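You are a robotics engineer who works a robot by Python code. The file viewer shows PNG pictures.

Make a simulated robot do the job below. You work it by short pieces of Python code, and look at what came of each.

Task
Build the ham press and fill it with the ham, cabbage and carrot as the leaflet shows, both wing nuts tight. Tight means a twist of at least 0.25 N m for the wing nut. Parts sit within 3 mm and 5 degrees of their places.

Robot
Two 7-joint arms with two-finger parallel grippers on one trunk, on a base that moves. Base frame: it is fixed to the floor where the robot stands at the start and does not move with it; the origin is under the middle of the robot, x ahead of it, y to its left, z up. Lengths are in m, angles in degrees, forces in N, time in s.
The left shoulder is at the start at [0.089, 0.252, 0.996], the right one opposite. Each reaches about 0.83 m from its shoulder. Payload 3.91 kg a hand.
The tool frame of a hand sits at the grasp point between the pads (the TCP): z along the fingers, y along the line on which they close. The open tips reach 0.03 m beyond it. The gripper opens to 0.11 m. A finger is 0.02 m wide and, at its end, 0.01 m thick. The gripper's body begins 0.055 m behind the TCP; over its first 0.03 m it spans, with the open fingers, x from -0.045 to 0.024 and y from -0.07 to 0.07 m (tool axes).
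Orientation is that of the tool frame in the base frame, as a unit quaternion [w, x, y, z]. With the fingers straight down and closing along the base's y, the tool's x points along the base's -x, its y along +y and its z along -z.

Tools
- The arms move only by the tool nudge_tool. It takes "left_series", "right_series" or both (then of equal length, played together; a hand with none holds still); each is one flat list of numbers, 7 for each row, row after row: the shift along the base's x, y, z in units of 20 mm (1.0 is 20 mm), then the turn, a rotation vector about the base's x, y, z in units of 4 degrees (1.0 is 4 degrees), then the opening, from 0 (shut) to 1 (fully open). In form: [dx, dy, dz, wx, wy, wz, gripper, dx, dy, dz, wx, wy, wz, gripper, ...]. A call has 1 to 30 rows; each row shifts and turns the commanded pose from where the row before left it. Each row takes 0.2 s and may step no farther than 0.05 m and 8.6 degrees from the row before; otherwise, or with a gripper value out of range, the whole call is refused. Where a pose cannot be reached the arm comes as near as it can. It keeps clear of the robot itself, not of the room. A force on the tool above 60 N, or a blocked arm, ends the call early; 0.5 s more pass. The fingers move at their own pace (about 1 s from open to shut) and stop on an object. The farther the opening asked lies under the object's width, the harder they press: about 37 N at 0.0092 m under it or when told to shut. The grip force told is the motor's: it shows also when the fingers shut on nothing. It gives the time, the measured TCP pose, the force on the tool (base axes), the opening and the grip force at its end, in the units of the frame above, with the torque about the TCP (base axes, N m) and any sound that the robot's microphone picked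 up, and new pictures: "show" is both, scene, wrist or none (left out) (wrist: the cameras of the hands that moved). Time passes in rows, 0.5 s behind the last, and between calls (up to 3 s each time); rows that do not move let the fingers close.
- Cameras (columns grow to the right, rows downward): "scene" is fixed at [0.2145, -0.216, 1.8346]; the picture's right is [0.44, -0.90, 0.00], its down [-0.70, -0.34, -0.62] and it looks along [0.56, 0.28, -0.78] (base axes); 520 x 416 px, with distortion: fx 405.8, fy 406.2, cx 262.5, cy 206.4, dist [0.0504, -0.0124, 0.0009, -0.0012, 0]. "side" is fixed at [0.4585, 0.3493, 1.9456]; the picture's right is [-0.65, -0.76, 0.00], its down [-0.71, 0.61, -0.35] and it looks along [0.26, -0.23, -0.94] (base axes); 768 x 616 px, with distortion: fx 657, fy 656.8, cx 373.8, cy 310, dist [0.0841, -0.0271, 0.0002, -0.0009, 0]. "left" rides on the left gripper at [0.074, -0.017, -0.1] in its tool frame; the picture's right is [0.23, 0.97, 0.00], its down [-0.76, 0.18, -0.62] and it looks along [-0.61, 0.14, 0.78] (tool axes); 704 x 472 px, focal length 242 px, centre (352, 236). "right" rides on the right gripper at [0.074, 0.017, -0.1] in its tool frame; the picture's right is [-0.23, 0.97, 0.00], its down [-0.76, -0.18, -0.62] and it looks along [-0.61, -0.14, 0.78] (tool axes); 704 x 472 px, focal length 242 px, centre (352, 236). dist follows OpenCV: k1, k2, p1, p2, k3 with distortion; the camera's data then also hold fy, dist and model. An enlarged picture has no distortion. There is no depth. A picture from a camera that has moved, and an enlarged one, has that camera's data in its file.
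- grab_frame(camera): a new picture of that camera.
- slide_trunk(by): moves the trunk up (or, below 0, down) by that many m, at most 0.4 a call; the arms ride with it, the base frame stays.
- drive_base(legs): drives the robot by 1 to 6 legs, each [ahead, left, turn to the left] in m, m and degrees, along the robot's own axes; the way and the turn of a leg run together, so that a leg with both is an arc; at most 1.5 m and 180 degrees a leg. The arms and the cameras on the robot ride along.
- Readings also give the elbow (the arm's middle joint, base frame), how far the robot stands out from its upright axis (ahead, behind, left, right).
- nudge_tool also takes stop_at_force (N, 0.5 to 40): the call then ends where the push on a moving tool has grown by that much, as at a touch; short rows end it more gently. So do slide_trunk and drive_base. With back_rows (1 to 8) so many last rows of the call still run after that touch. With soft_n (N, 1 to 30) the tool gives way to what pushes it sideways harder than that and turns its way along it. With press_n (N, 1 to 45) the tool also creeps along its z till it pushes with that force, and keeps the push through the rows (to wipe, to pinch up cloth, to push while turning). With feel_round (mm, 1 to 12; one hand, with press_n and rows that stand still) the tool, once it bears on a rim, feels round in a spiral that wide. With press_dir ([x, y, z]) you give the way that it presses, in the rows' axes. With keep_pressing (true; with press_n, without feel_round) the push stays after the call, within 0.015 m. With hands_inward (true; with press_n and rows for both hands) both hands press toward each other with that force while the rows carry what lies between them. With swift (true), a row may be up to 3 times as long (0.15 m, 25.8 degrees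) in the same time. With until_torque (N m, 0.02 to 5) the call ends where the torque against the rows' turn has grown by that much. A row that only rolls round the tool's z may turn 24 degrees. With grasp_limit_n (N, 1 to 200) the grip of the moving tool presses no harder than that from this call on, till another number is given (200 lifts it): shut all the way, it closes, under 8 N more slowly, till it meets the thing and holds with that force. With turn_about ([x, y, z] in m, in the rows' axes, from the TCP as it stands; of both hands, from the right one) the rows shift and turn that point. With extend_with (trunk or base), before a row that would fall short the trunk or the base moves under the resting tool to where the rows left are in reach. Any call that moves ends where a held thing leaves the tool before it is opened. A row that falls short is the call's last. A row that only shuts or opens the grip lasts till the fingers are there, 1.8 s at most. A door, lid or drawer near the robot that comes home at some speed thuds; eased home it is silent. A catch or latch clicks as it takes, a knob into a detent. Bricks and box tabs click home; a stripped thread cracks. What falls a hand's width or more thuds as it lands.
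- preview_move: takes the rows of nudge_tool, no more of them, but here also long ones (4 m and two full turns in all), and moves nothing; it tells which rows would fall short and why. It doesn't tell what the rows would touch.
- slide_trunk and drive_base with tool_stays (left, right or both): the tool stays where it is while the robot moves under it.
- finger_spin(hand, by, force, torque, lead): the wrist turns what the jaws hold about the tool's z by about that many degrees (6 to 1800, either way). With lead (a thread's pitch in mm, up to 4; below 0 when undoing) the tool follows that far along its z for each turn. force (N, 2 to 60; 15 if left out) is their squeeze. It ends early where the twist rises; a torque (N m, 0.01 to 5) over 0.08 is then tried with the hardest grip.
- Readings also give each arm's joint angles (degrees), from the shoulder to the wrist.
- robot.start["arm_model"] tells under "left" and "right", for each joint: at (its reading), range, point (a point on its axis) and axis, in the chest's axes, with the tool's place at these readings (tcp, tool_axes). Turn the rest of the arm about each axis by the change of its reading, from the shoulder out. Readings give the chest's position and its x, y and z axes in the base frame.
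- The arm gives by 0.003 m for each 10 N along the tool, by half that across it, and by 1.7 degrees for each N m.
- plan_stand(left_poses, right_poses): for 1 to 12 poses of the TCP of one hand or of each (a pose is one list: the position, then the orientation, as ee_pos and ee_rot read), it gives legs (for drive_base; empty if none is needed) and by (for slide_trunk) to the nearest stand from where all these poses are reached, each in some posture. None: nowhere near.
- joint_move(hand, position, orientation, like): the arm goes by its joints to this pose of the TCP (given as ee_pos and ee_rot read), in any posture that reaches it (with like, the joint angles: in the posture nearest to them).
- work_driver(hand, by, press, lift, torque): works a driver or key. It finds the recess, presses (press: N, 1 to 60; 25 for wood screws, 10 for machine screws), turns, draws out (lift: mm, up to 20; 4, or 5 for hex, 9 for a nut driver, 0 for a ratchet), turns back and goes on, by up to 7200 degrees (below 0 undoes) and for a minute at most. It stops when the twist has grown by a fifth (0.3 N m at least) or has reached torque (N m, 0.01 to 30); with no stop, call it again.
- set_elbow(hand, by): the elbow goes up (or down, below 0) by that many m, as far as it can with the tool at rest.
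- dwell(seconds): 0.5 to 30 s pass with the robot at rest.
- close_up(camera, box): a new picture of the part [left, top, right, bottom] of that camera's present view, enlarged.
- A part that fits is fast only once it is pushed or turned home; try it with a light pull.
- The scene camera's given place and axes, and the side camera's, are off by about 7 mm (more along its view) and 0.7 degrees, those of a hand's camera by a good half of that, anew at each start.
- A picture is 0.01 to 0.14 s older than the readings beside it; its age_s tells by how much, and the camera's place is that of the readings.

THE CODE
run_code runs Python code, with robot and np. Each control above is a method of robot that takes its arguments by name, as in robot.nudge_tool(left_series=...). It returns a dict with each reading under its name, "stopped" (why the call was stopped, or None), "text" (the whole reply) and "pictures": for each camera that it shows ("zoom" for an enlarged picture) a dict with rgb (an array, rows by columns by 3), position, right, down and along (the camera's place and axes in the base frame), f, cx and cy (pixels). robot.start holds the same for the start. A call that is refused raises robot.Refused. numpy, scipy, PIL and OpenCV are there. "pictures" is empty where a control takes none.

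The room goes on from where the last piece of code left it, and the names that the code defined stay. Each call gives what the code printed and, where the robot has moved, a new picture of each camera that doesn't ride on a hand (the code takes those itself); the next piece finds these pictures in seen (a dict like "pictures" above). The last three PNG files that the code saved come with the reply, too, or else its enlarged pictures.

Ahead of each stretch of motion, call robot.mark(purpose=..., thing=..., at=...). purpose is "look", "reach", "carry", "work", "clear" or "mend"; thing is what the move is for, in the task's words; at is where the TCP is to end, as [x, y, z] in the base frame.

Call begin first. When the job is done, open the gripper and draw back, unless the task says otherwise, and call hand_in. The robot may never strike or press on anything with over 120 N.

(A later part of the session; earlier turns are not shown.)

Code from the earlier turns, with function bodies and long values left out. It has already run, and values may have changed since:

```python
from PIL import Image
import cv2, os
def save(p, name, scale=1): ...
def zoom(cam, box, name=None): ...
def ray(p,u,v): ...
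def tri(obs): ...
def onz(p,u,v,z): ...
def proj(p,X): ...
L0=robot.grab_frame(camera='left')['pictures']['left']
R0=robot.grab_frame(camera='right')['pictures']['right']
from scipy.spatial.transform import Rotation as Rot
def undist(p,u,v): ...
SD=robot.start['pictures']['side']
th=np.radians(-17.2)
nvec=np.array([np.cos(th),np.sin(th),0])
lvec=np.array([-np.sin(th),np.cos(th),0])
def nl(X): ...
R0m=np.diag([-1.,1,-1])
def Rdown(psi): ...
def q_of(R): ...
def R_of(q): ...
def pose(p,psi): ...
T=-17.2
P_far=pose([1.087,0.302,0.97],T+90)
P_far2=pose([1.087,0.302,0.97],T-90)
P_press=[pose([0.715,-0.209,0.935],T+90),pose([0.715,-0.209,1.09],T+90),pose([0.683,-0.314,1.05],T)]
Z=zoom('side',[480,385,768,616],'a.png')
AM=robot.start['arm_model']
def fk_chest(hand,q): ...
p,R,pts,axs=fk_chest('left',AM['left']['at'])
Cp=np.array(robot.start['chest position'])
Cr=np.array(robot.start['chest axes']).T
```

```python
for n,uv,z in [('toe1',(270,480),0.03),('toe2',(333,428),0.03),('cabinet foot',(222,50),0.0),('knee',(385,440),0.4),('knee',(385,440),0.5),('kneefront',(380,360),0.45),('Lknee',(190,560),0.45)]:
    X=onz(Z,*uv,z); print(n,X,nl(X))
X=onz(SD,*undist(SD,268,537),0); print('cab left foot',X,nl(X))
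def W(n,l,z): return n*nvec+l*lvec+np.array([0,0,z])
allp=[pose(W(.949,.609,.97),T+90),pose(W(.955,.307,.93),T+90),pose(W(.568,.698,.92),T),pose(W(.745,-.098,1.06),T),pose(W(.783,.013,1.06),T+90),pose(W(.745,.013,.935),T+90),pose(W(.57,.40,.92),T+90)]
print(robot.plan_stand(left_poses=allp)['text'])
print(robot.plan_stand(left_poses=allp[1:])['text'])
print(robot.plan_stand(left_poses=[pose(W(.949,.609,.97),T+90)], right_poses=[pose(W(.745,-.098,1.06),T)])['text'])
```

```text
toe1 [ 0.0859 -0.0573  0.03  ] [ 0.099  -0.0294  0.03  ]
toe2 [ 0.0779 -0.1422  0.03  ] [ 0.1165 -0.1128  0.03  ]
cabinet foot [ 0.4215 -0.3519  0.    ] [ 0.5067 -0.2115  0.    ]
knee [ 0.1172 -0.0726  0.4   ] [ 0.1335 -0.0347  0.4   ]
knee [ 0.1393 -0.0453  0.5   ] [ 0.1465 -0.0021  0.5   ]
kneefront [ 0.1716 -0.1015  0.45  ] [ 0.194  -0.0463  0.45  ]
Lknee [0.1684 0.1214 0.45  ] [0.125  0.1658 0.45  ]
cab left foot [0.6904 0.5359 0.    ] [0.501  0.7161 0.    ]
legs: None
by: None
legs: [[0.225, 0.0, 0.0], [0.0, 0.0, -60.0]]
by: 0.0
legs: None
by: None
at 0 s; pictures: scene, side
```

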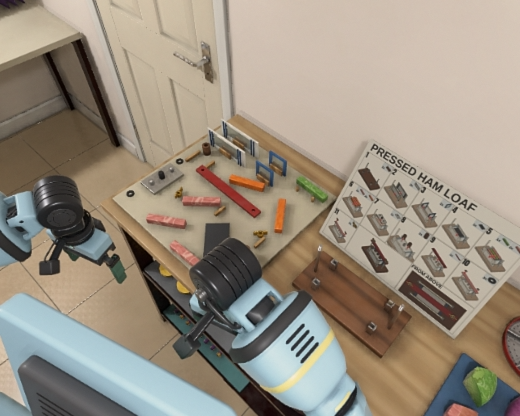

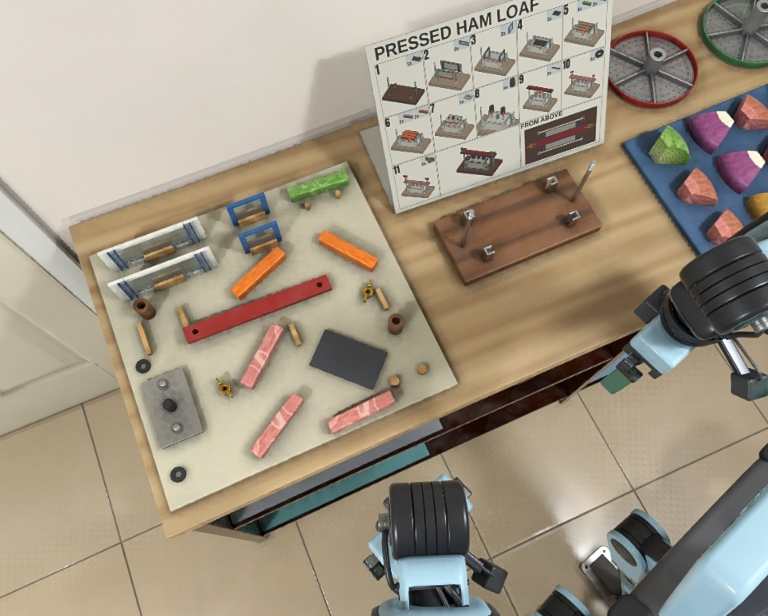

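```python
from scipy.optimize import least_squares
ZT=zoom('side',[85,150,465,515],'a.png')
def zt(u,v,z): return nl(onz(ZT,u,v,z))
items=dict(ham1=((336,393),(383,298),.91),ham2=((351,510),(421,413),.91),ham3=((476,465),(578,415),.91),car1=((313,240),(393,168),.91),car2=((458,143),(550,190),.91),cab=((404,74),(503,44),.91),
 bar=((247,305),(455,226),.91),lid=((193,393),(217,466),.915),mat=((454,332),(559,372),.895))
for k,(a,b,z) in items.items():
    A=zt(*a,z);B=zt(*b,z); print(k,(A+B)/2,'len',np.linalg.norm(A-B).round(4),'dir',np.degrees(np.arctan2(B[1]-A[1],B[0]-A[0])).round(1))
for k,(uv,z) in dict(sp1=((159,263),.925),sp2=((585,287),.925),nut1=((296,401),.903),nut2=((538,237),.903),w1=((160,363),.895),w2=((220,544),.895),e1=((333,81),.955),e2=((352,131),.955)).items(): print(k,zt(*uv,z))
# leaflet
SL=zoom('side',[360,0,620,215]); CL=zoom('scene',[315,135,520,340])
for n,a,b in [('top left',(24,129),(209,8)),('bot left',(114,606),(104,200)),('bot right',(711,409),(368,410))]:
    X,e=tri([(SL,*a),(CL,*b)]); print(n,nl(X),e)
```

```text
ham1 [0.6899 0.5121 0.91  ] len 0.1036 dir -46.3
ham2 [0.5742 0.5284 0.91  ] len 0.1091 dir -57.4
ham3 [0.5396 0.4003 0.91  ] len 0.1065 dir -87.2
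car1 [0.8326 0.4662 0.91  ] len 0.1103 dir -67.4
car2 [0.81   0.3105 0.91  ] len 0.1092 dir -142.9
cab [0.9481 0.3101 0.91  ] len 0.1108 dir -94.3
bar [0.7704 0.4902 0.91  ] len 0.2182 dir -91.1
lid [0.6692 0.6735 0.915 ] len 0.0755 dir 179.7
mat [0.6308 0.384  0.895 ] len 0.1111 dir -135.1
sp1 [0.8421 0.6628 0.925 ]
sp2 [0.6519 0.2908 0.925 ]
nut1 [0.6642 0.5878 0.903 ]
nut2 [0.7266 0.3083 0.903 ]
w1 [0.7559 0.6978 0.895 ]
w2 [0.5672 0.6972 0.895 ]
e1 [0.9467 0.4386 0.955 ]
e2 [0.8857 0.4405 0.955 ]
top left [1.012  0.1879 1.1405] [np.float64(0.004990274673177474), np.float64(0.004990274673177034)]
bot left [0.8604 0.1956 0.8803] [np.float64(0.004826483463328844), np.float64(0.004826483463328721)]
bot right [ 0.8288 -0.2141  0.8949] [np.float64(0.004263939077527093), np.float64(0.004263939077527485)]
at 0 s; pictures: a.png
```

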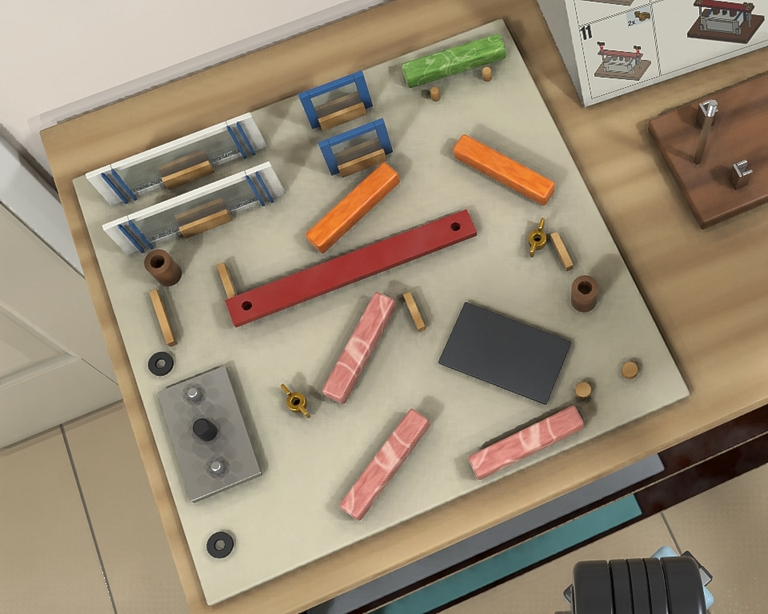

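```python
LO=np.array(AM['left']['range'])[:,0]; HI=np.array(AM['left']['range'])[:,1]
_m=AM['left']; _ax=[np.array(a)/np.linalg.norm(a) for a in _m['axis']]; _pt=[np.array(p) for p in _m['point']]
def rod(a,t):
    K=np.array([[0,-a[2],a[1]],[a[2],0,-a[0]],[-a[1],a[0],0]]); return np.eye(3)+np.sin(t)*K+(1-np.cos(t))*K@K
_U,_,_V=np.linalg.svd(np.array(_m['tool_axes']).T); _TA=_U@_V
def fkl(q):
    Rr=np.eye(3); t=np.zeros(3); pts=[]; axs=[]
    for i in range(7):
        pts.append(Rr@_pt[i]+t); axs.append(Rr@_ax[i]); Ri=rod(_ax[i],np.radians(q[i]-_m['at'][i]))
        t=Rr@(_pt[i]-Ri@_pt[i])+t; Rr=Rr@Ri
    return Rr@np.array(_m['tcp'])+t, Rr@_TA, np.array(pts), np.array(axs)
def ikl(p,R,q0,it=60):
    q=np.array(q0,float); mid=(LO+HI)/2; half=(HI-LO)/2
    for k in range(it):
        pc,Rc,pts,axs=fkl(q)
        e=np.r_[p-pc,0.2*Rot.from_matrix(R@Rc.T).as_rotvec()]
        J=np.vstack([np.cross(axs,pc-pts).T,0.2*axs.T])
        Jp=J.T@np.linalg.inv(J@J.T+1e-4*np.eye(6))
        s=(q-mid)/half
        g=-(s**7)*0.25*(k<it-10)
        dq=Jp@e+(np.eye(7)-Jp@J)@g
        dq*=min(1,0.3/(np.abs(dq).max()+1e-9))
        q=np.clip(q+np.degrees(dq),LO,HI)
    pc,Rc,pts,axs=fkl(q)
    return q,np.linalg.norm(np.r_[p-pc,0.2*Rot.from_matrix(R@Rc.T).as_rotvec()]),pts
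targets=dict(farwall=(.949,.609,.975,-90),farwallup=(.949,.609,1.06,-90),nearwall=(.889,.609,.975,90),cab=(.948,.31,.925,-90),ham3=(.54,.40,.925,-90),ham3up=(.56,.38,1.05,-90),mat=(.63,.384,.92,-135),w2=(.567,.697,.92,0),sp2=(.652,.29,.94,-90),press=(.745,.013,.935,-90),pressup=(.783,.013,1.08,-90),rodR=(.745,-.098,1.08,-45))
def evalstand(nc,lc,hd,h,verbose=False):
    fr=1-h/0.26; pitch=36*fr
    Rb=Rot.from_euler('z',hd+T,degrees=True).as_matrix()
    Cp=W(nc,lc,1.0067+h)+Rb@np.array([0.068*fr,0,0]); Cr=Rb@Rot.from_euler('y',pitch,degrees=True).as_matrix()
    worst=1e9; wk=None
    for k,(n,l,z,ph) in targets.items():
        p=Cr.T@(W(n,l,z)-Cp); R=Cr.T@Rdown(T+ph)
        best=-1e9
        for q0 in ([14,130,47,95,136,-97,0],[80,70,45,80,90,-80,0]):
            q,err,pts=ikl(p,R,q0,40)
            mg=np.minimum(q-LO,HI-q); mg[3]=min(q[3]-20,HI[3]-q[3])
            sc=mg[:6].min() if err<1e-3 else -err*1000
            if sc>best: best=sc; bq=q; bp=pts
        if verbose: print(k,round(best,1),bq.round(0),nl(Cr@bp[3]+Cp))
        if best<worst: worst=best; wk=k
    return worst,wk,nl(Cr@_pt[1]+Cp)
import time; t0=time.time()
for h in (0,0.1,0.18,0.25):
  for hd,nc,lc in [(0,.27,.08),(0,.30,.08),(-30,.2,.15),(-30,.23,.15),(-45,.15,.2),(-45,.19,.2),(-60,.12,.25),(-60,.17,.25)]:
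    print(h,hd,nc,lc,evalstand(nc,lc,hd,h))
print(time.time()-t0)
```

```text
0 0 0.27 0.08 (np.float64(-354.16783622884935), 'rodR', array([0.3542, 0.332 , 0.9949]))
0 0 0.3 0.08 (np.float64(-340.51658572641736), 'rodR', array([0.3842, 0.332 , 0.9949]))
0 -30 0.2 0.15 (np.float64(-202.31591951530368), 'rodR', array([0.3989, 0.3261, 0.9949]))
0 -30 0.23 0.15 (np.float64(-191.88566472401467), 'rodR', array([0.4289, 0.3261, 0.9949]))
0 -45 0.15 0.2 (np.float64(-120.62579751282728), 'ham3up', array([0.3877, 0.3187, 0.9949]))
0 -45 0.19 0.2 (np.float64(-100.65725336211838), 'rodR', array([0.4277, 0.3187, 0.9949]))
0 -60 0.12 0.25 (np.float64(-174.1992016188843), 'ham3up', array([0.3803, 0.3031, 0.9949]))
0 -60 0.17 0.25 (np.float64(-354.64382520478455), 'w2', array([0.4303, 0.3031, 0.9949]))
0.1 0 0.27 0.08 (np.float64(-49.29260112938987), 'farwallup', array([0.3304, 0.332 , 1.0992]))
0.1 0 0.3 0.08 (np.float64(-75.53866019033592), 'ham3', array([0.3604, 0.332 , 1.0992]))
0.1 -30 0.2 0.15 (np.float64(-93.0823901846671), 'ham3', array([0.3783, 0.3381, 1.0992]))
0.1 -30 0.23 0.15 (np.float64(-124.96235372524698), 'ham3', array([0.4083, 0.3381, 1.0992]))
0.1 -45 0.15 0.2 (np.float64(-83.78722213505912), 'ham3', array([0.3709, 0.3355, 1.0992]))
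0.1 -45 0.19 0.2 (np.float64(-126.3483955751756), 'ham3', array([0.4109, 0.3355, 1.0992]))
0.1 -60 0.12 0.25 (np.float64(-76.1376486964594), 'ham3', array([0.3684, 0.3237, 1.0992]))
0.1 -60 0.17 0.25 (np.float64(-125.40431828425768), 'ham3', array([0.4184, 0.3237, 1.0992]))
0.18 0 0.27 0.08 (np.float64(-53.92896094242628), 'farwallup', array([0.3106, 0.332 , 1.1829]))
0.18 0 0.3 0.08 (np.float64(-45.48713398318726), 'ham3', array([0.3406, 0.332 , 1.1829]))
0.18 -30 0.2 0.15 (np.float64(-71.7715754141978), 'ham3', array([0.3611, 0.348 , 1.1829]))
0.18 -30 0.23 0.15 (np.float64(-107.16882644561535), 'ham3', array([0.3911, 0.348 , 1.1829]))
0.18 -45 0.15 0.2 (np.float64(-66.18874029857065), 'ham3', array([0.3569, 0.3495, 1.1829]))
0.18 -45 0.19 0.2 (np.float64(-113.40918989812013), 'ham3', array([0.3969, 0.3495, 1.1829]))
0.18 -60 0.12 0.25 (np.float64(-64.22682389749279), 'ham3', array([0.3585, 0.3409, 1.1829]))
0.18 -60 0.17 0.25 (np.float64(-119.41515712755721), 'ham3', array([0.4085, 0.3409, 1.1829]))
0.25 0 0.27 0.08 (np.float64(-68.81459818383983), 'farwall', array([0.2926, 0.332 , 1.2562]))
0.25 0 0.3 0.08 (np.float64(-45.574696315000075), 'farwall', array([0.3226, 0.332 , 1.2562]))
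0.25 -30 0.2 0.15 (np.float64(-45.541887728896405), 'ham3up', array([0.3456, 0.3569, 1.2562]))
0.25 -30 0.23 0.15 (np.float64(-79.54894786936882), 'ham3up', array([0.3756, 0.3569, 1.2562]))
0.25 -45 0.15 0.2 (np.float64(-43.04226577169127), 'ham3up', array([0.3442, 0.3622, 1.2562]))
0.25 -45 0.19 0.2 (np.float64(-87.74935610431353), 'ham3up', array([0.3842, 0.3622, 1.2562]))
0.25 -60 0.12 0.25 (np.float64(-47.400790008520744), 'ham3up', array([0.3495, 0.3564, 1.2562]))
0.25 -60 0.17 0.25 (np.float64(-102.85961010507818), 'ham3up', array([0.3995, 0.3564, 1.2562]))
7.424767732620239
at 0 s; pictures: none, as the robot has not moved
```

```python
from PIL import ImageDraw
SIZE=dict(side=(768,616),scene=(520,416),left=(704,472),right=(704,472))
def mosaic(cam,box,s=6.0):
    Wd,Ht=SIZE[cam]; tw,thh=Wd/s,Ht/s
    nx=max(1,int(np.ceil((box[2]-box[0]-tw)/(tw*0.88)))+1); ny=max(1,int(np.ceil((box[3]-box[1]-thh)/(thh*0.88)))+1)
    tiles=[]
    for y in np.linspace(box[1],max(box[1],box[3]-thh),ny):
        for x in np.linspace(box[0],max(box[0],box[2]-tw),nx):
            x=min(x,Wd-tw); yy=min(y,Ht-thh)
            tiles.append(zoom(cam,[float(x),float(yy),float(x+tw),float(yy+thh)]))
    f=float(np.mean([t['f'] for t in tiles]))
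    ext=np.array([[(0-t['cx'])/t['f'],(0-t['cy'])/t['f'],(t['rgb'].shape[1]-t['cx'])/t['f'],(t['rgb'].shape[0]-t['cy'])/t['f']] for t in tiles])*f
    x0,y0=np.floor(ext[:,:2].min(0)); x1,y1=np.ceil(ext[:,2:].max(0))
    Wc,Hc=int(x1-x0),int(y1-y0); acc=np.zeros((Hc,Wc,3),np.float32); ws=np.zeros((Hc,Wc),np.float32)
    for t in tiles:
        k=f/t['f']; h,w=t['rgb'].shape[:2]
        # pixel centres at +0.5 of continuous coordinates
        M=np.array([[k,0,(0.5-t['cx'])*k-x0-0.5],[0,k,(0.5-t['cy'])*k-y0-0.5]])
        wx=np.minimum(np.arange(w)+1,w-np.arange(w)).clip(0,30); wy=np.minimum(np.arange(h)+1,h-np.arange(h)).clip(0,30)
        wt=(np.outer(wy,wx)/900.).astype(np.float32)
        wt2=cv2.warpAffine(wt,M,(Wc,Hc)); im=cv2.warpAffine(t['rgb'].astype(np.float32),M,(Wc,Hc),borderMode=cv2.BORDER_REPLICATE)
        acc+=im*wt2[...,None]; ws+=wt2
    out={k:np.array(tiles[0][k]) for k in ('position','right','down','along')}
    out.update(rgb=(acc/np.maximum(ws,1e-6)[...,None]).clip(0,255).astype(np.uint8),f=f,cx=-x0,cy=-y0,cam=cam)
    return out
t0=time.time()
MS=mosaic('side',[70,140,630,530]); MC=mosaic('scene',[100,105,430,370])
print(MS['rgb'].shape,MC['rgb'].shape,MS['f'],MC['f'],time.time()-t0)
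save(MS,'a.png',0.4); save(MC,'b.png',0.6)
```

```text
(2332, 3337, 3) (1591, 1978, 3) 3950.9 2447.388 34.78600525856018
at 0 s; pictures: a.png, b.png
```

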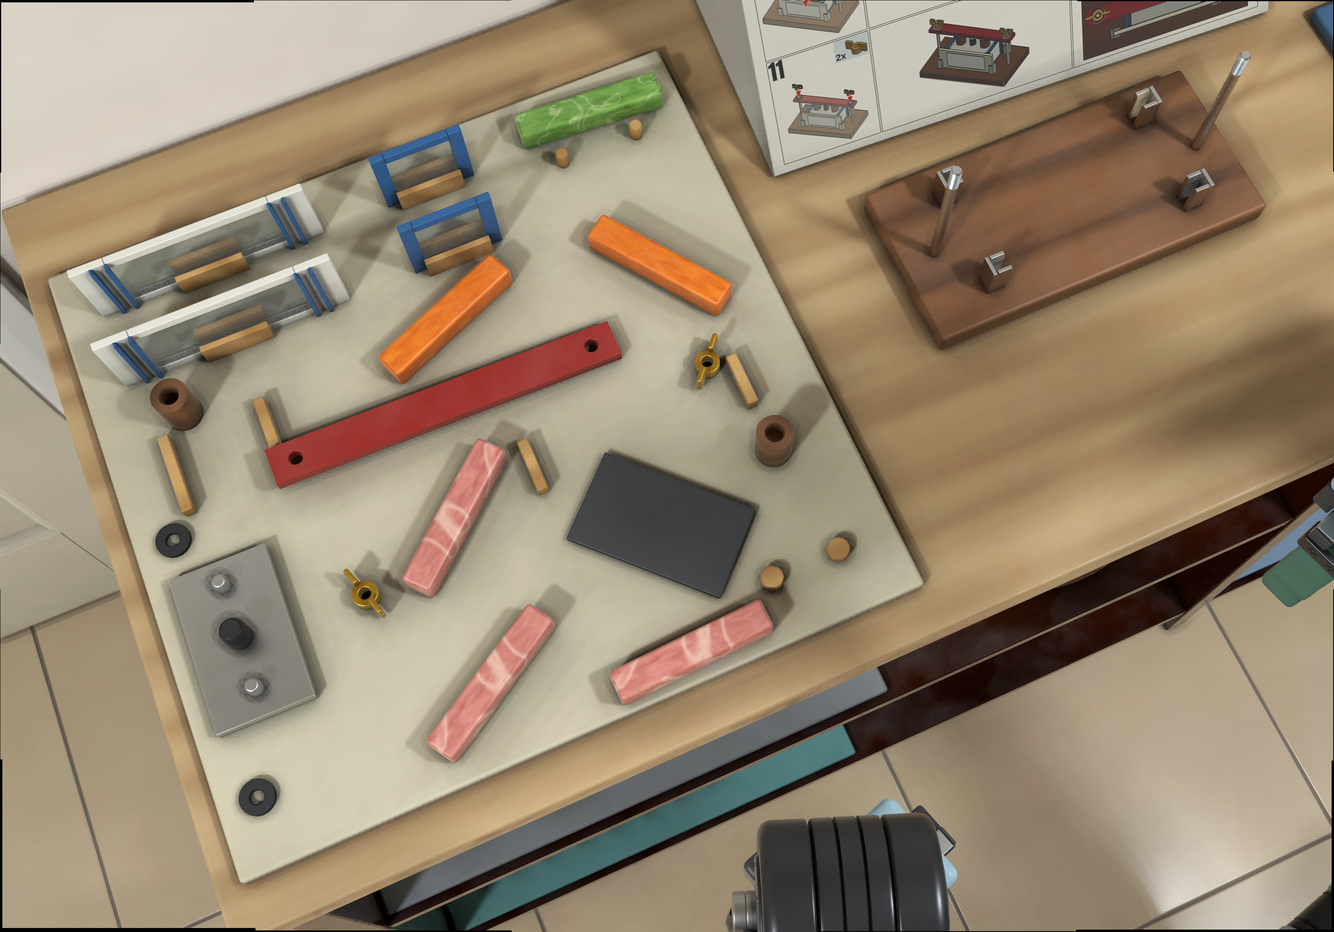

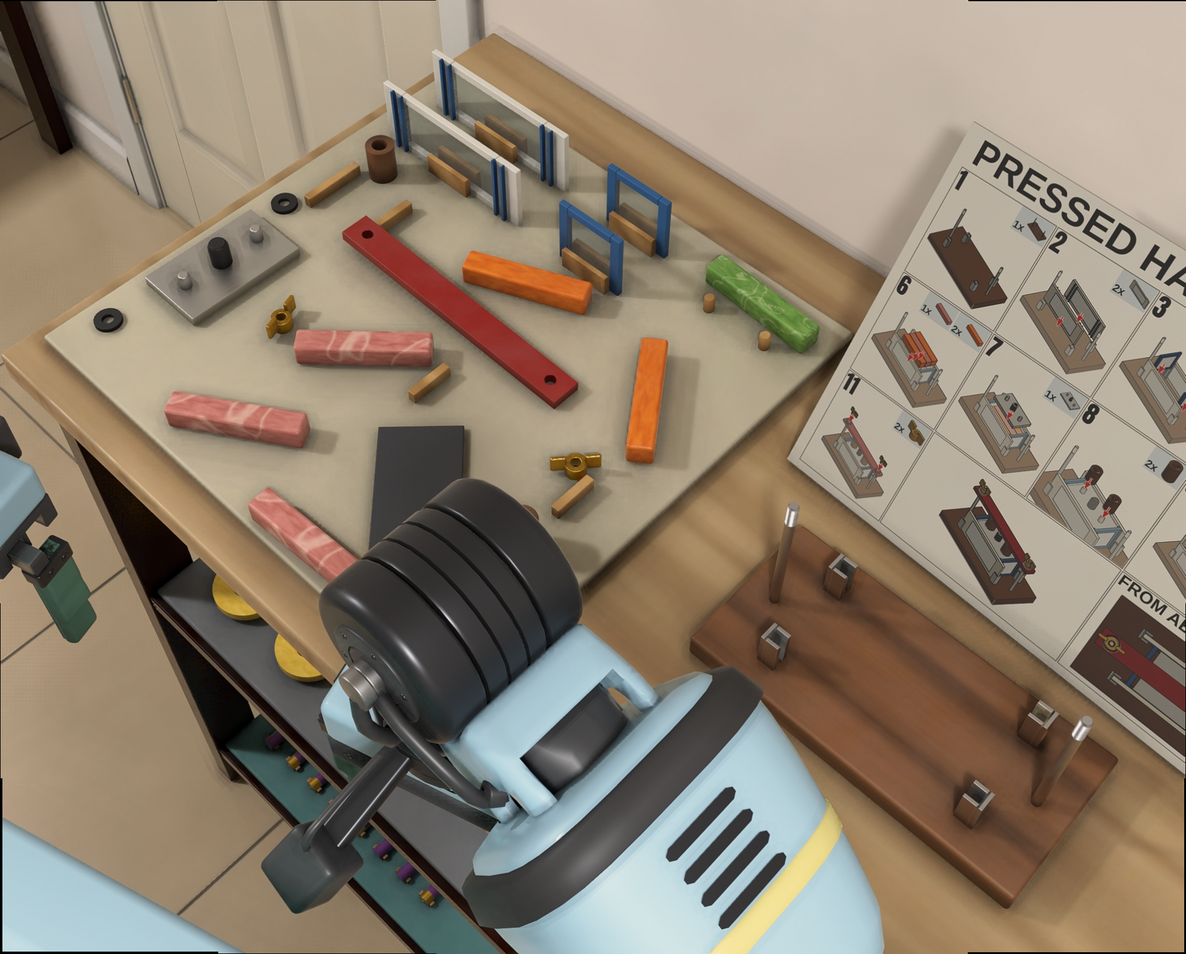

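```python
def crop(p,c,half,size,segs=None,pts=None,ticks=True,label=None,gain=1.0):
    hx,hy=(half,half) if np.isscalar(half) else half
    s=size/(2*hx); x0,y0=c[0]-hx,c[1]-hy; Wd,Ht=int(size),int(round(2*hy*s))
    M=np.array([[s,0,(0.5-x0)*s-0.5],[0,s,(0.5-y0)*s-0.5]])
    src=p['rgb']
    if s<0.7: src=cv2.GaussianBlur(src,(0,0),0.4/s)
    im=cv2.warpAffine(src,M,(Wd,Ht),flags=cv2.INTER_CUBIC)
    if gain!=1: im=(255*(im/255.)**(1/gain)).clip(0,255).astype(np.uint8)
    im=np.ascontiguousarray(im)
    def tp(uv): return (int(round(((uv[0]-x0)*s-0.5)*16)),int(round(((uv[1]-y0)*s-0.5)*16)))
    if segs is not None:
        for sg in segs:
            uv=proj(p,np.array(sg))
            for a,b in zip(uv[:-1],uv[1:]): cv2.line(im,tp(a),tp(b),(0,255,0),1,cv2.LINE_AA,4)
    if pts is not None:
        for X in pts:
            uv=proj(p,X) if len(X)==3 else X
            cv2.circle(im,tp(uv),32,(255,0,255),-1,cv2.LINE_AA,4)
    if ticks:
        st=[k for k in (5,10,20,50,100,200,500) if k*s>=45][0]
        for x in np.arange(np.ceil(x0/st)*st,x0+2*hx,st):
            X=int((x-x0)*s); cv2.line(im,(X,0),(X,7),(255,255,0),1); cv2.putText(im,str(int(x)),(X-14,18),0,0.36,(255,255,0),1,cv2.LINE_AA)
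        for y in np.arange(np.ceil(y0/st)*st,y0+2*hy,st):
            Y=int((y-y0)*s); cv2.line(im,(0,Y),(7,Y),(255,255,0),1); cv2.putText(im,str(int(y)),(9,Y+4),0,0.36,(255,255,0),1,cv2.LINE_AA)
    if label: cv2.putText(im,label,(40,Ht-8),0,0.5,(0,255,255),1,cv2.LINE_AA)
    return im
def sheet(ims,cols,name):
    h=max(i.shape[0] for i in ims); w=max(i.shape[1] for i in ims); rows=-(-len(ims)//cols)
    out=np.zeros((rows*h,cols*w,3),np.uint8)
    for k,i in enumerate(ims): out[(k//cols)*h:(k//cols)*h+i.shape[0],(k%cols)*w:(k%cols)*w+i.shape[1]]=i
    Image.fromarray(out).save(name)
sheet([crop(MS,c,70,420,gain=1.3) for c in [(2375,465),(2490,680),(2862,270),(2992,470),(3100,170),(2345,610)]],3,'a.png')
sheet([crop(MC,c,50,400,gain=1.3) for c in [(1402,960),(1290,1078),(1732,1205),(1625,1338),(1322,865),(1803,1220)]],3,'b.png')
```

```text
at 0 s; pictures: a.png, b.png
```

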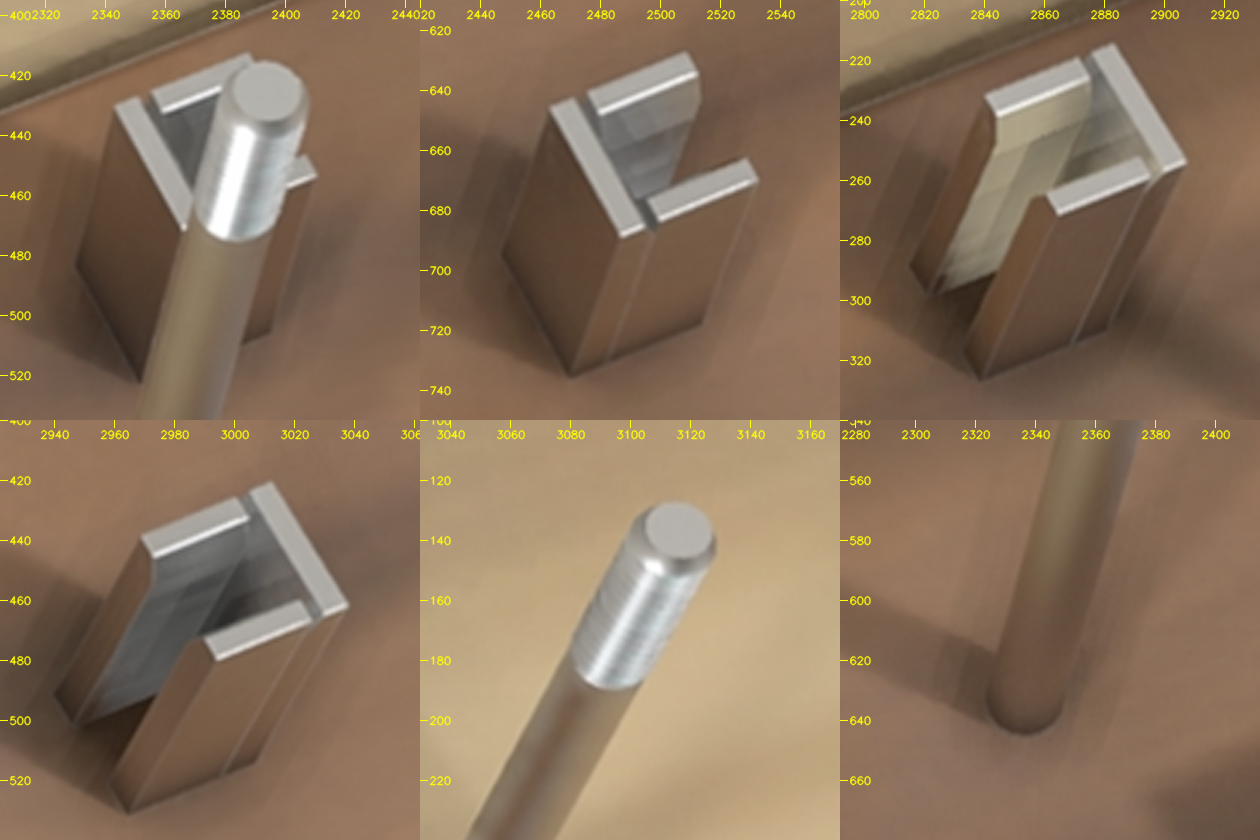

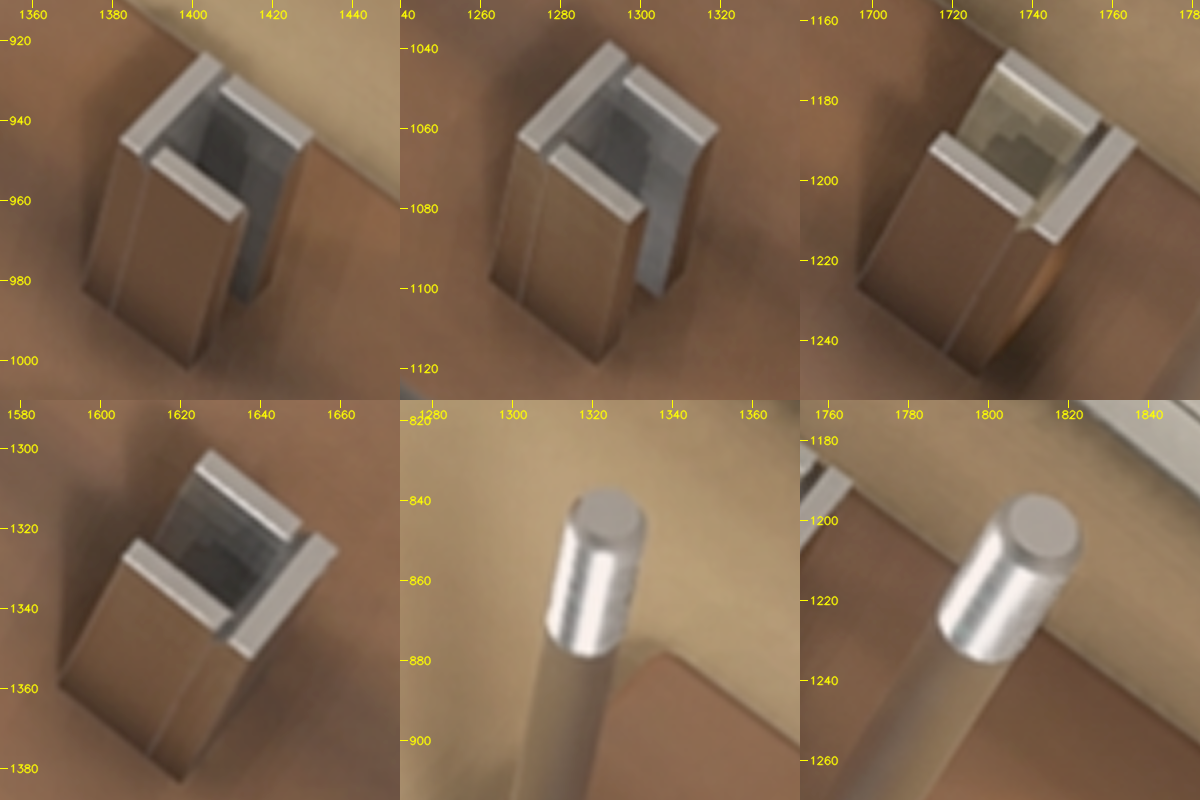

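```python
cs=[(435,1350),(645,1993),(740,1147),(1478,867),(425,988),(915,1485),(1768,905),(548,1452),(635,1715),(1515,1135),(1890,1275),(600,2200)]
sheet([crop(MS,c,50,300,gain=1.2) for c in cs],4,'a.png')
cc=[(475,338),(180,533),(612,390),(917,633),(633,240),(470,528),(960,770),(425,383),(305,460),(632,712),(773,712),(78,563)]
sheet([crop(MC,c,37.5,300,gain=1.2) for c in cc],4,'b.png')
sheet([crop(MS,c,70,420,gain=1.0) for c in [(220,700),(725,495),(280,885),(800,670),(940,405),(1140,335)]]+[crop(MC,c,42,420) for c in [(735,105),(930,220),(655,150),(850,280),(1030,290),(1105,335)]],3,'c.png')
```

```text
at 0 s; pictures: a.png, b.png, c.png
```

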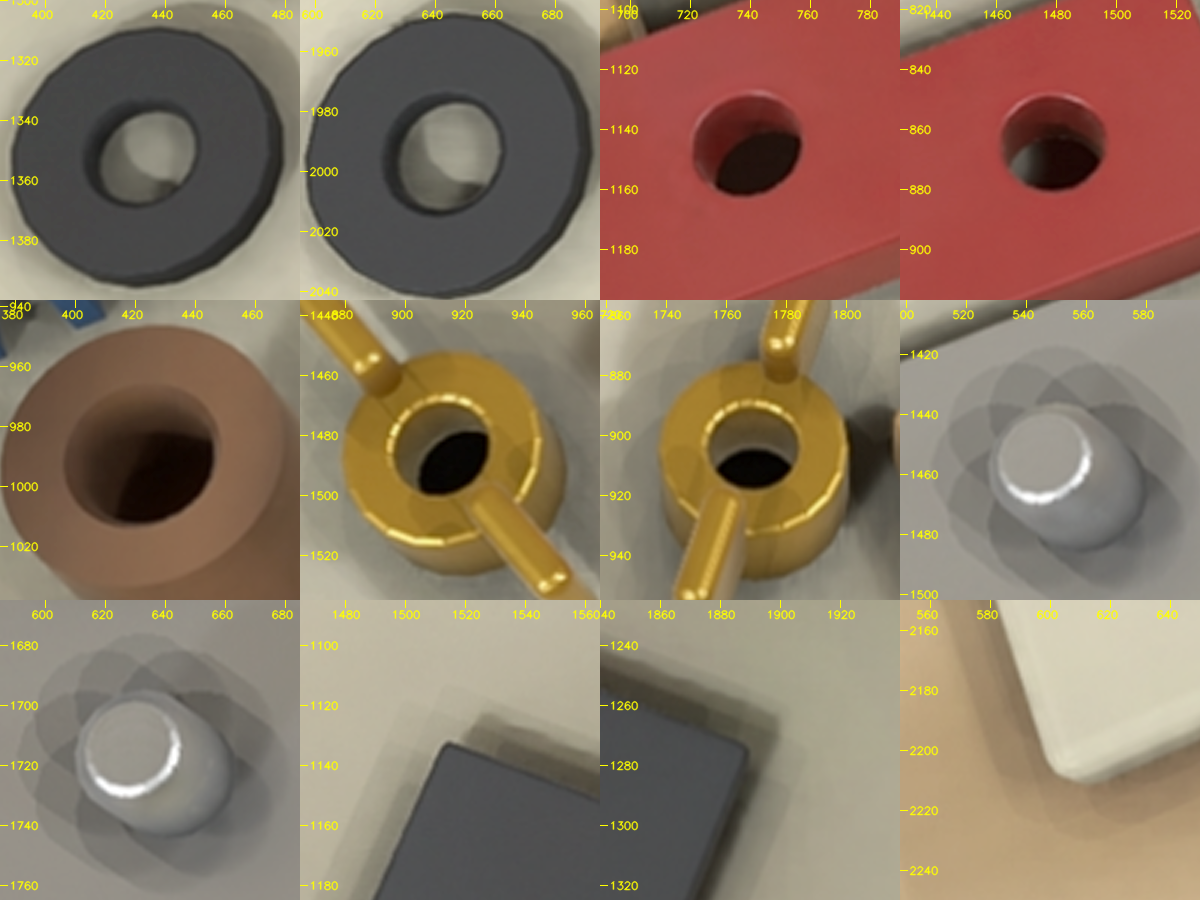

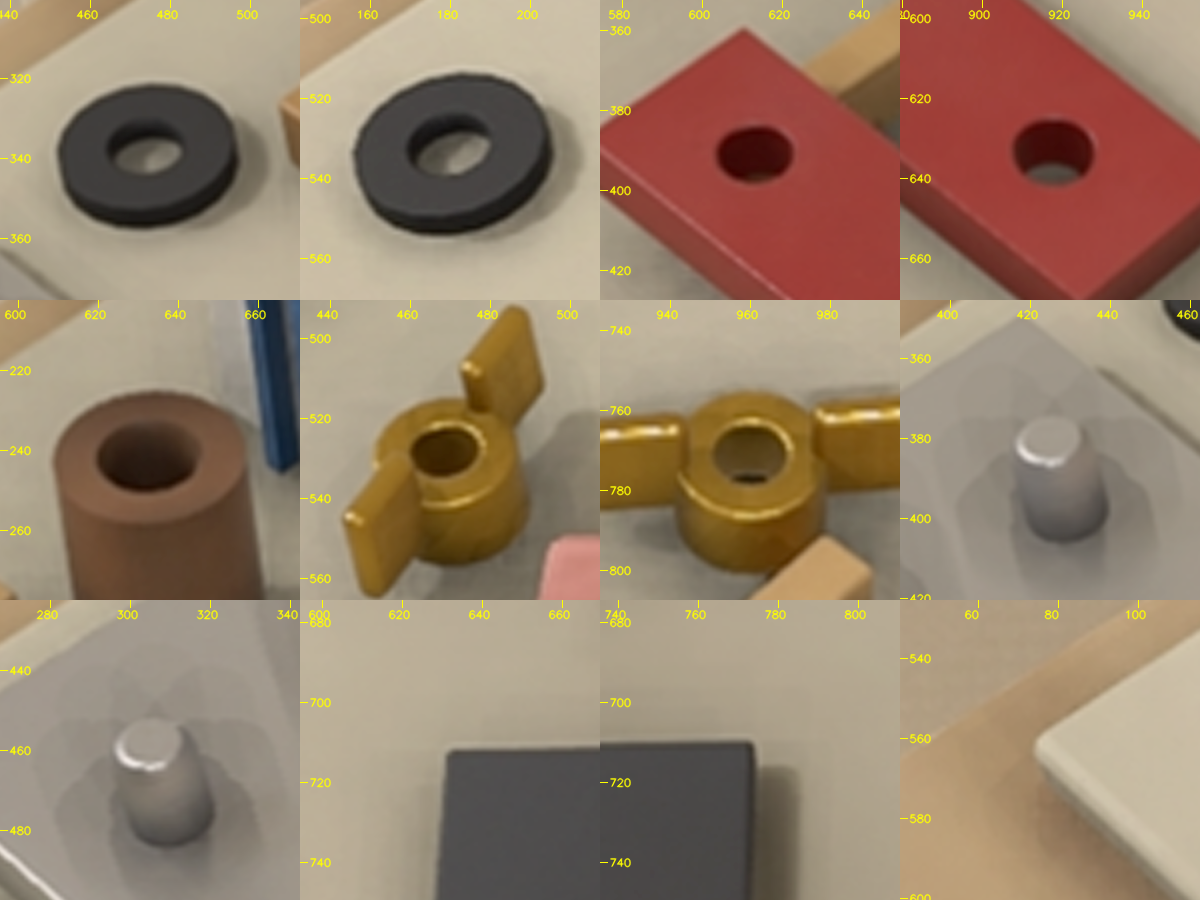

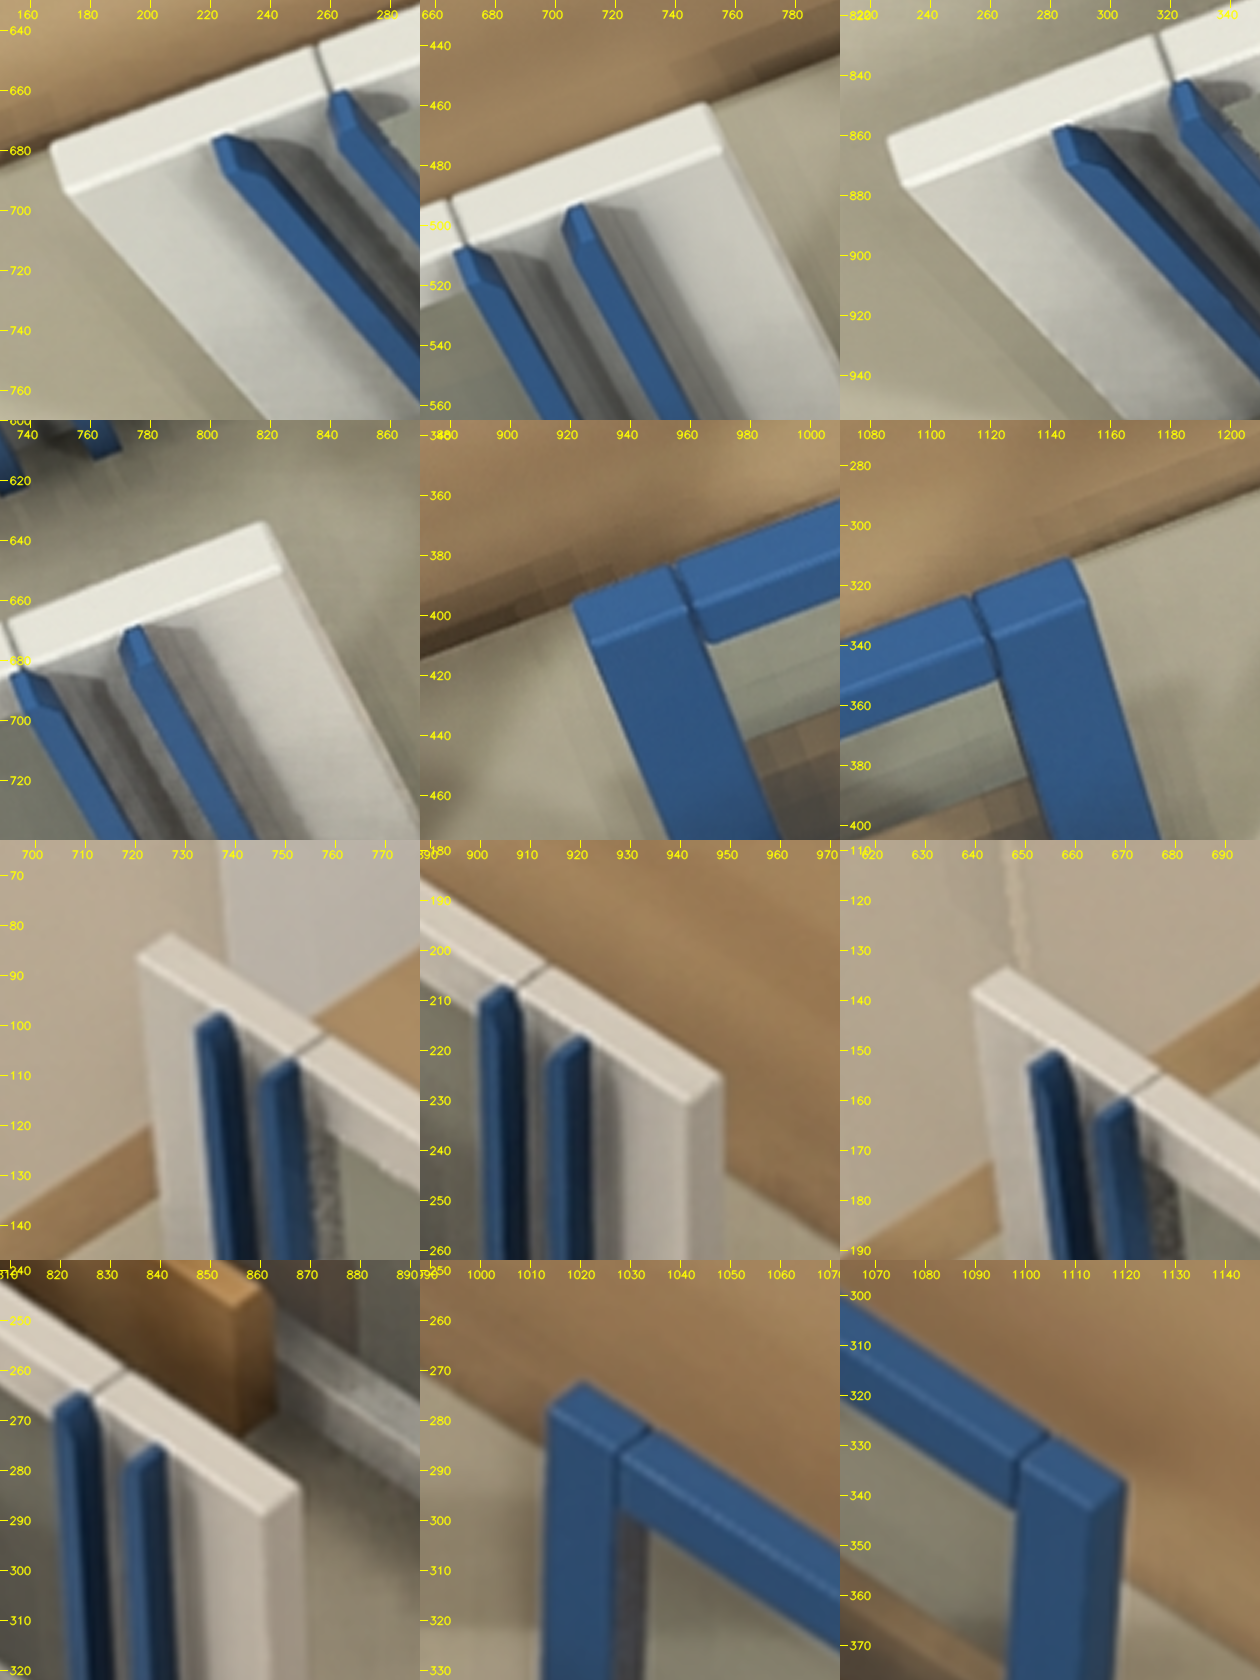

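```python
def unsheet(centres,half,size,cols,x,y):
    k=int(y//size)*cols+int(x//size); s=size/(2*half); c=centres[k]
    return (c[0]-half+(x%size)/s, c[1]-half+(y%size)/s)
OBS=[]  # (picture, name, u, v, sigma_px)
def add(p,name,uv,sig=1.0): OBS.append((p,name,float(uv[0]),float(uv[1]),sig))
for n,a,b in [('FLfo',(2343.3,430),(1403.3,922.8)),('FLno',(2367,471.7),(1382,945)),('NLfo',(2463.3,645.7),(1292.3,1038.3)),('NLno',(2487.7,689),(1269.3,1061.8)),('NLnt',(2533,670),(1297.3,1083.8)),('NLft',(2508.7,627.3),(1319.8,1060)),
 ('FRfo',(2883,214.3),(1766.5,1190.8)),('FRno',(2907.7,254),(1746,1216)),('FRnt',(2865,271.7),(1714,1192.3)),('FRft',(2840.3,232),(1734.5,1167)),
 ('NRfo',(3012.3,420.3),(1659.5,1325.5)),('NRno',(3038,461.3),(1637.3,1352.8)),('NRnt',(2994.7,480),(1605.5,1327)),('NRft',(2969,439.3),(1627.5,1300.3)),
 ('rodR',(3116,136.7),(1813.5,1201.5)),('rodL',(2394,425.3),(1323.8,843.3))]:
    add(MS,n,a); add(MC,n,b,0.8)
for n,a,b in [('w1',(140,152),(145,147)),('w2',(443,154),(449,146)),('barL',(747,143),(755,155)),('barR',(1053,142),(1054,152)),('sp1',(141,455),(149,457)),('nut1',(441,449),(445,452)),('nut2',(753,446),(751,451)),('pinF',(1044,454),(1050,438)),('pinN',(132,743),(151,741)),('matFL',(445,741),(447,750)),('matFR',(749,747),(753,741))]:
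    add(MS,n,unsheet(cs,50,300,4,*a)); add(MC,n,unsheet(cc,37.5,300,4,*b),0.8)
c1=[(220,700),(725,495),(280,885),(800,670),(940,405),(1140,335)]; c2=[None]*6+[(735,105),(930,220),(655,150),(850,280),(1030,290),(1105,335)]
for n,a,b in [('fwLf',(49,144),(172,932)),('fwLn',(65,196),(135,957)),('fwsL',(314,45),(327,1032)),('fwsR',(449,196),(549,963)),('fwRf',(708,101),(723,1077)),('fwRn',(724,151),(686,1103)),
 ('nwLf',(886,139),(1007,966)),('nwLn',(903,188),(970,991)),('nwsL',(1155,34),(1161,1071)),('nwRf',(265,520),(302,1487)),('nwRn',(282,570),(262,1514)),
 ('feLf',(572,597),(583,1380)),('feLn',(590,646),(547,1409)),('feRf',(1070,558),(1128,1483)),('feRn',(1088,602),(1091,1512))]:
    add(MS,n,unsheet(c1,70,420,3,*a)); add(MC,n,unsheet(c2,42,420,3,*b),0.8)
CAL={c:np.zeros(6) for c in SIZE}
def cor(p,cal=None):
    c=(cal or CAL)[p['cam']]; B=np.array([p['right'],p['down'],p['along']],float).T
    U_,_,V_=np.linalg.svd(B); B=U_@V_
    B2=B@Rot.from_rotvec(c[3:]).as_matrix(); q=dict(p)
    q.update(position=np.array(p['position'])+B@c[:3],right=B2[:,0],down=B2[:,1],along=B2[:,2]); return q
LEVEL=[['FLfo','FLno','NLfo','NLno','NLnt','NLft','FRfo','FRno','FRnt','FRft','NRfo','NRno','NRnt','NRft'],['rodL','rodR'],['w1','w2'],['barL','barR'],['nut1','nut2'],['pinF','pinN'],['matFL','matFR'],['fwLf','fwLn','fwsL','fwsR','fwRf','fwRn','nwLf','nwLn','nwsL','nwRf','nwRn'],['feLf','feLn','feRf','feRn']]
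PT={}
def bundle(extra=None,verbose=True):
    global CAL
    names=sorted({o[1] for o in OBS}); names=[n for n in names if sum(o[1]==n for o in OBS)>=2]; ix={n:i for i,n in enumerate(names)}
    obs=[o for o in OBS if o[1] in ix]
    pics=[]; 
    for o in obs:
        if not any(o[0] is p for p in pics): pics.append(o[0])
    grp=[[o for o in obs if o[0] is p] for p in pics]
    hp=[i for i,p in enumerate(pics) if p['cam'] in ('left','right')]
    X0=np.array([tri([(cor(o[0]),o[2],o[3]) for o in obs if o[1]==n])[0] for n in names])
    cams=list(SIZE); nh=len(hp)
    def unpack(x): return {c:x[6*i:6*i+6] for i,c in enumerate(cams)}, x[24:24+6*nh].reshape(-1,6), x[24+6*nh:].reshape(-1,3)
    def res(x,det=False):
        cal,dp,X=unpack(x); r=[]; d=[]
        for i,(p,g) in enumerate(zip(pics,grp)):
            c=dict(cal)
            if i in hp: c[p['cam']]=c[p['cam']]+dp[hp.index(i)]
            e=proj(cor(p,c),X[[ix[o[1]] for o in g]])-np.array([[o[2],o[3]] for o in g])
            d.append(e); r.append((e/np.array([o[4] for o in g])[:,None]).ravel())
        if det: return d
        for c in cams:
            k=1 if c in('side','scene') else 0.55
            r.append(cal[c][:3]/(k*np.array([.005,.005,.009]))); r.append(cal[c][3:]/(k*np.radians(0.5)))
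        r.append((dp/np.array([.0003]*3+[np.radians(.08)]*3)).ravel())
        for g in LEVEL:
            z=np.array([X[ix[n],2] for n in g if n in ix])
            if len(z)>1: r.append((z-z.mean())/0.0003)
        if extra: r.append(extra(cal,{n:X[i] for n,i in ix.items()}))
        return np.concatenate(r)
    x0=np.r_[np.concatenate([CAL[c] for c in cams]),np.zeros(6*nh),X0.ravel()]
    s=least_squares(res,x0,x_scale=0.001,loss='soft_l1',f_scale=2.0)
    cal,dp,X=unpack(s.x); CAL={c:v.copy() for c,v in cal.items()}
    PT.update({n:X[i] for n,i in ix.items()})
    cov=np.linalg.inv(s.jac.T@s.jac); sd=np.sqrt(np.diag(cov))
    if verbose:
        for i,c in enumerate(cams): print(c,'t mm',(CAL[c][:3]*1e3).round(2),'r deg',np.degrees(CAL[c][3:]).round(3),'sd',(sd[6*i:6*i+3]*1e3).round(1),np.degrees(sd[6*i+3:6*i+6]).round(2))
        for p,g,e in zip(pics,grp,res(s.x,True)):
            print(p['cam'],len(g),'rms',np.sqrt((e**2).mean()).round(2),[(o[1],ee.round(1).tolist()) for o,ee in zip(g,e) if np.abs(ee).max()>2.5*o[4]])
        if nh: print('pose adj',np.c_[dp[:,:3]*1e3,np.degrees(dp[:,3:])].round(2))
    return {n:sd[24+6*nh+3*i:24+6*nh+3*i+3] for n,i in ix.items()}
sd=bundle()
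for n in PT: print(n,nl(PT[n]),(sd[n]*1e3).round(1))
```

```text
side t mm [-0.15 -1.07  0.39] r deg [ 0.304 -0.007 -0.015] sd [4.9 4.1 6.5] [0.21 0.17 0.3 ]
scene t mm [-0.9   0.59 -0.45] r deg [-0.276  0.061 -0.173] sd [4.5 4.6 6.6] [0.17 0.25 0.27]
left t mm [-0.  0.  0.] r deg [-0.  0.  0.] sd [2.8 2.8 5. ] [0.28 0.28 0.28]
right t mm [-0.  0. -0.] r deg [-0. -0.  0.] sd [2.8 2.8 5. ] [0.28 0.28 0.28]
side 42 rms 22.58 [('matFL', [0.6, 6.8]), ('matFR', [-0.6, -206.8])]
scene 42 rms 15.73 [('barL', [3.7, 3.7]), ('barR', [-1.8, -2.7]), ('matFL', [17.4, -142.4]), ('matFR', [-10.0, 7.8])]
FLfo [0.7933 0.0978 0.9293] [ 7.5  6.  12. ]
FLno [0.7783 0.0977 0.9294] [ 7.4  5.9 12. ]
FRfo [ 0.7941 -0.082   0.9293] [ 7.3  7.3 12. ]
FRft [ 0.7939 -0.0673  0.9293] [ 7.3  7.2 12. ]
FRno [ 0.7792 -0.082   0.9293] [ 7.1  7.2 12. ]
FRnt [ 0.779  -0.0674  0.9293] [ 7.2  7.1 12. ]
NLfo [0.7171 0.0974 0.9293] [ 6.8  5.6 12. ]
NLft [0.7171 0.0829 0.9293] [ 6.8  5.7 12. ]
NLno [0.7021 0.0974 0.9294] [ 6.7  5.6 12. ]
NLnt [0.7023 0.0828 0.9293] [ 6.7  5.7 12. ]
NRfo [ 0.7178 -0.0824  0.9293] [ 6.6  6.9 12. ]
NRft [ 0.7176 -0.0678  0.9293] [ 6.7  6.8 12. ]
NRno [ 0.703  -0.0824  0.9294] [ 6.5  6.9 12. ]
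NRnt [ 0.7028 -0.0678  0.9294] [ 6.5  6.7 12. ]
barL [0.7833 0.5993 0.8998] [ 8.9  6.5 12.5]
barR [0.7796 0.3768 0.8991] [ 8.1  5.4 12.5]
feLf [0.9578 0.4737 0.9501] [10.1  6.2 11.9]
feLn [0.9521 0.4738 0.95  ] [10.1  6.2 11.9]
feRf [0.9576 0.4049 0.95  ] [ 9.9  6.  11.9]
feRn [0.9522 0.405  0.95  ] [ 9.8  6.  11.9]
fwLf [0.9569 0.6956 0.9499] [11.1  7.4 12. ]
fwLn [0.9512 0.6956 0.9499] [11.   7.4 12. ]
fwRf [0.9573 0.5249 0.95  ] [10.4  6.4 12. ]
fwRn [0.9517 0.5251 0.95  ] [10.3  6.3 12. ]
fwsL [0.9569 0.6703 0.95  ] [10.9  7.2 12. ]
fwsR [0.9574 0.5505 0.95  ] [10.5  6.5 12. ]
matFL [0.6524 0.4084 1.0316] [ 7.2  5.3 12.5]
matFR [0.6326 0.3167 1.0317] [ 7.5  5.9 12.4]
nut1 [0.6727 0.5866 0.8967] [ 7.8  6.3 12.4]
nut2 [0.7359 0.3056 0.8969] [ 7.5  5.2 12.4]
nwLf [0.8965 0.6956 0.9499] [10.4  7.3 12. ]
nwLn [0.8911 0.6955 0.9499] [10.3  7.3 12. ]
nwRf [0.8973 0.5249 0.95  ] [ 9.7  6.2 12. ]
nwRn [0.8917 0.5251 0.95  ] [ 9.6  6.2 12. ]
nwsL [0.8966 0.6703 0.95  ] [10.3  7.1 12. ]
pinF [0.7166 0.6728 0.9086] [ 8.6  7.1 12.4]
pinN [0.6404 0.6737 0.9087] [ 7.9  7.1 12.4]
rodL [0.7478 0.1184 1.0209] [ 6.9  5.5 10.9]
rodR [ 0.7488 -0.1026  1.0209] [ 6.7  7.2 10.9]
sp1 [0.8536 0.6629 0.9198] [ 9.9  7.  12.4]
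w1 [0.765  0.6973 0.8879] [ 9.2  7.3 12.7]
w2 [0.5743 0.697  0.8879] [ 7.5  7.4 12.7]
at 0 s; pictures: none, as the robot has not moved
```

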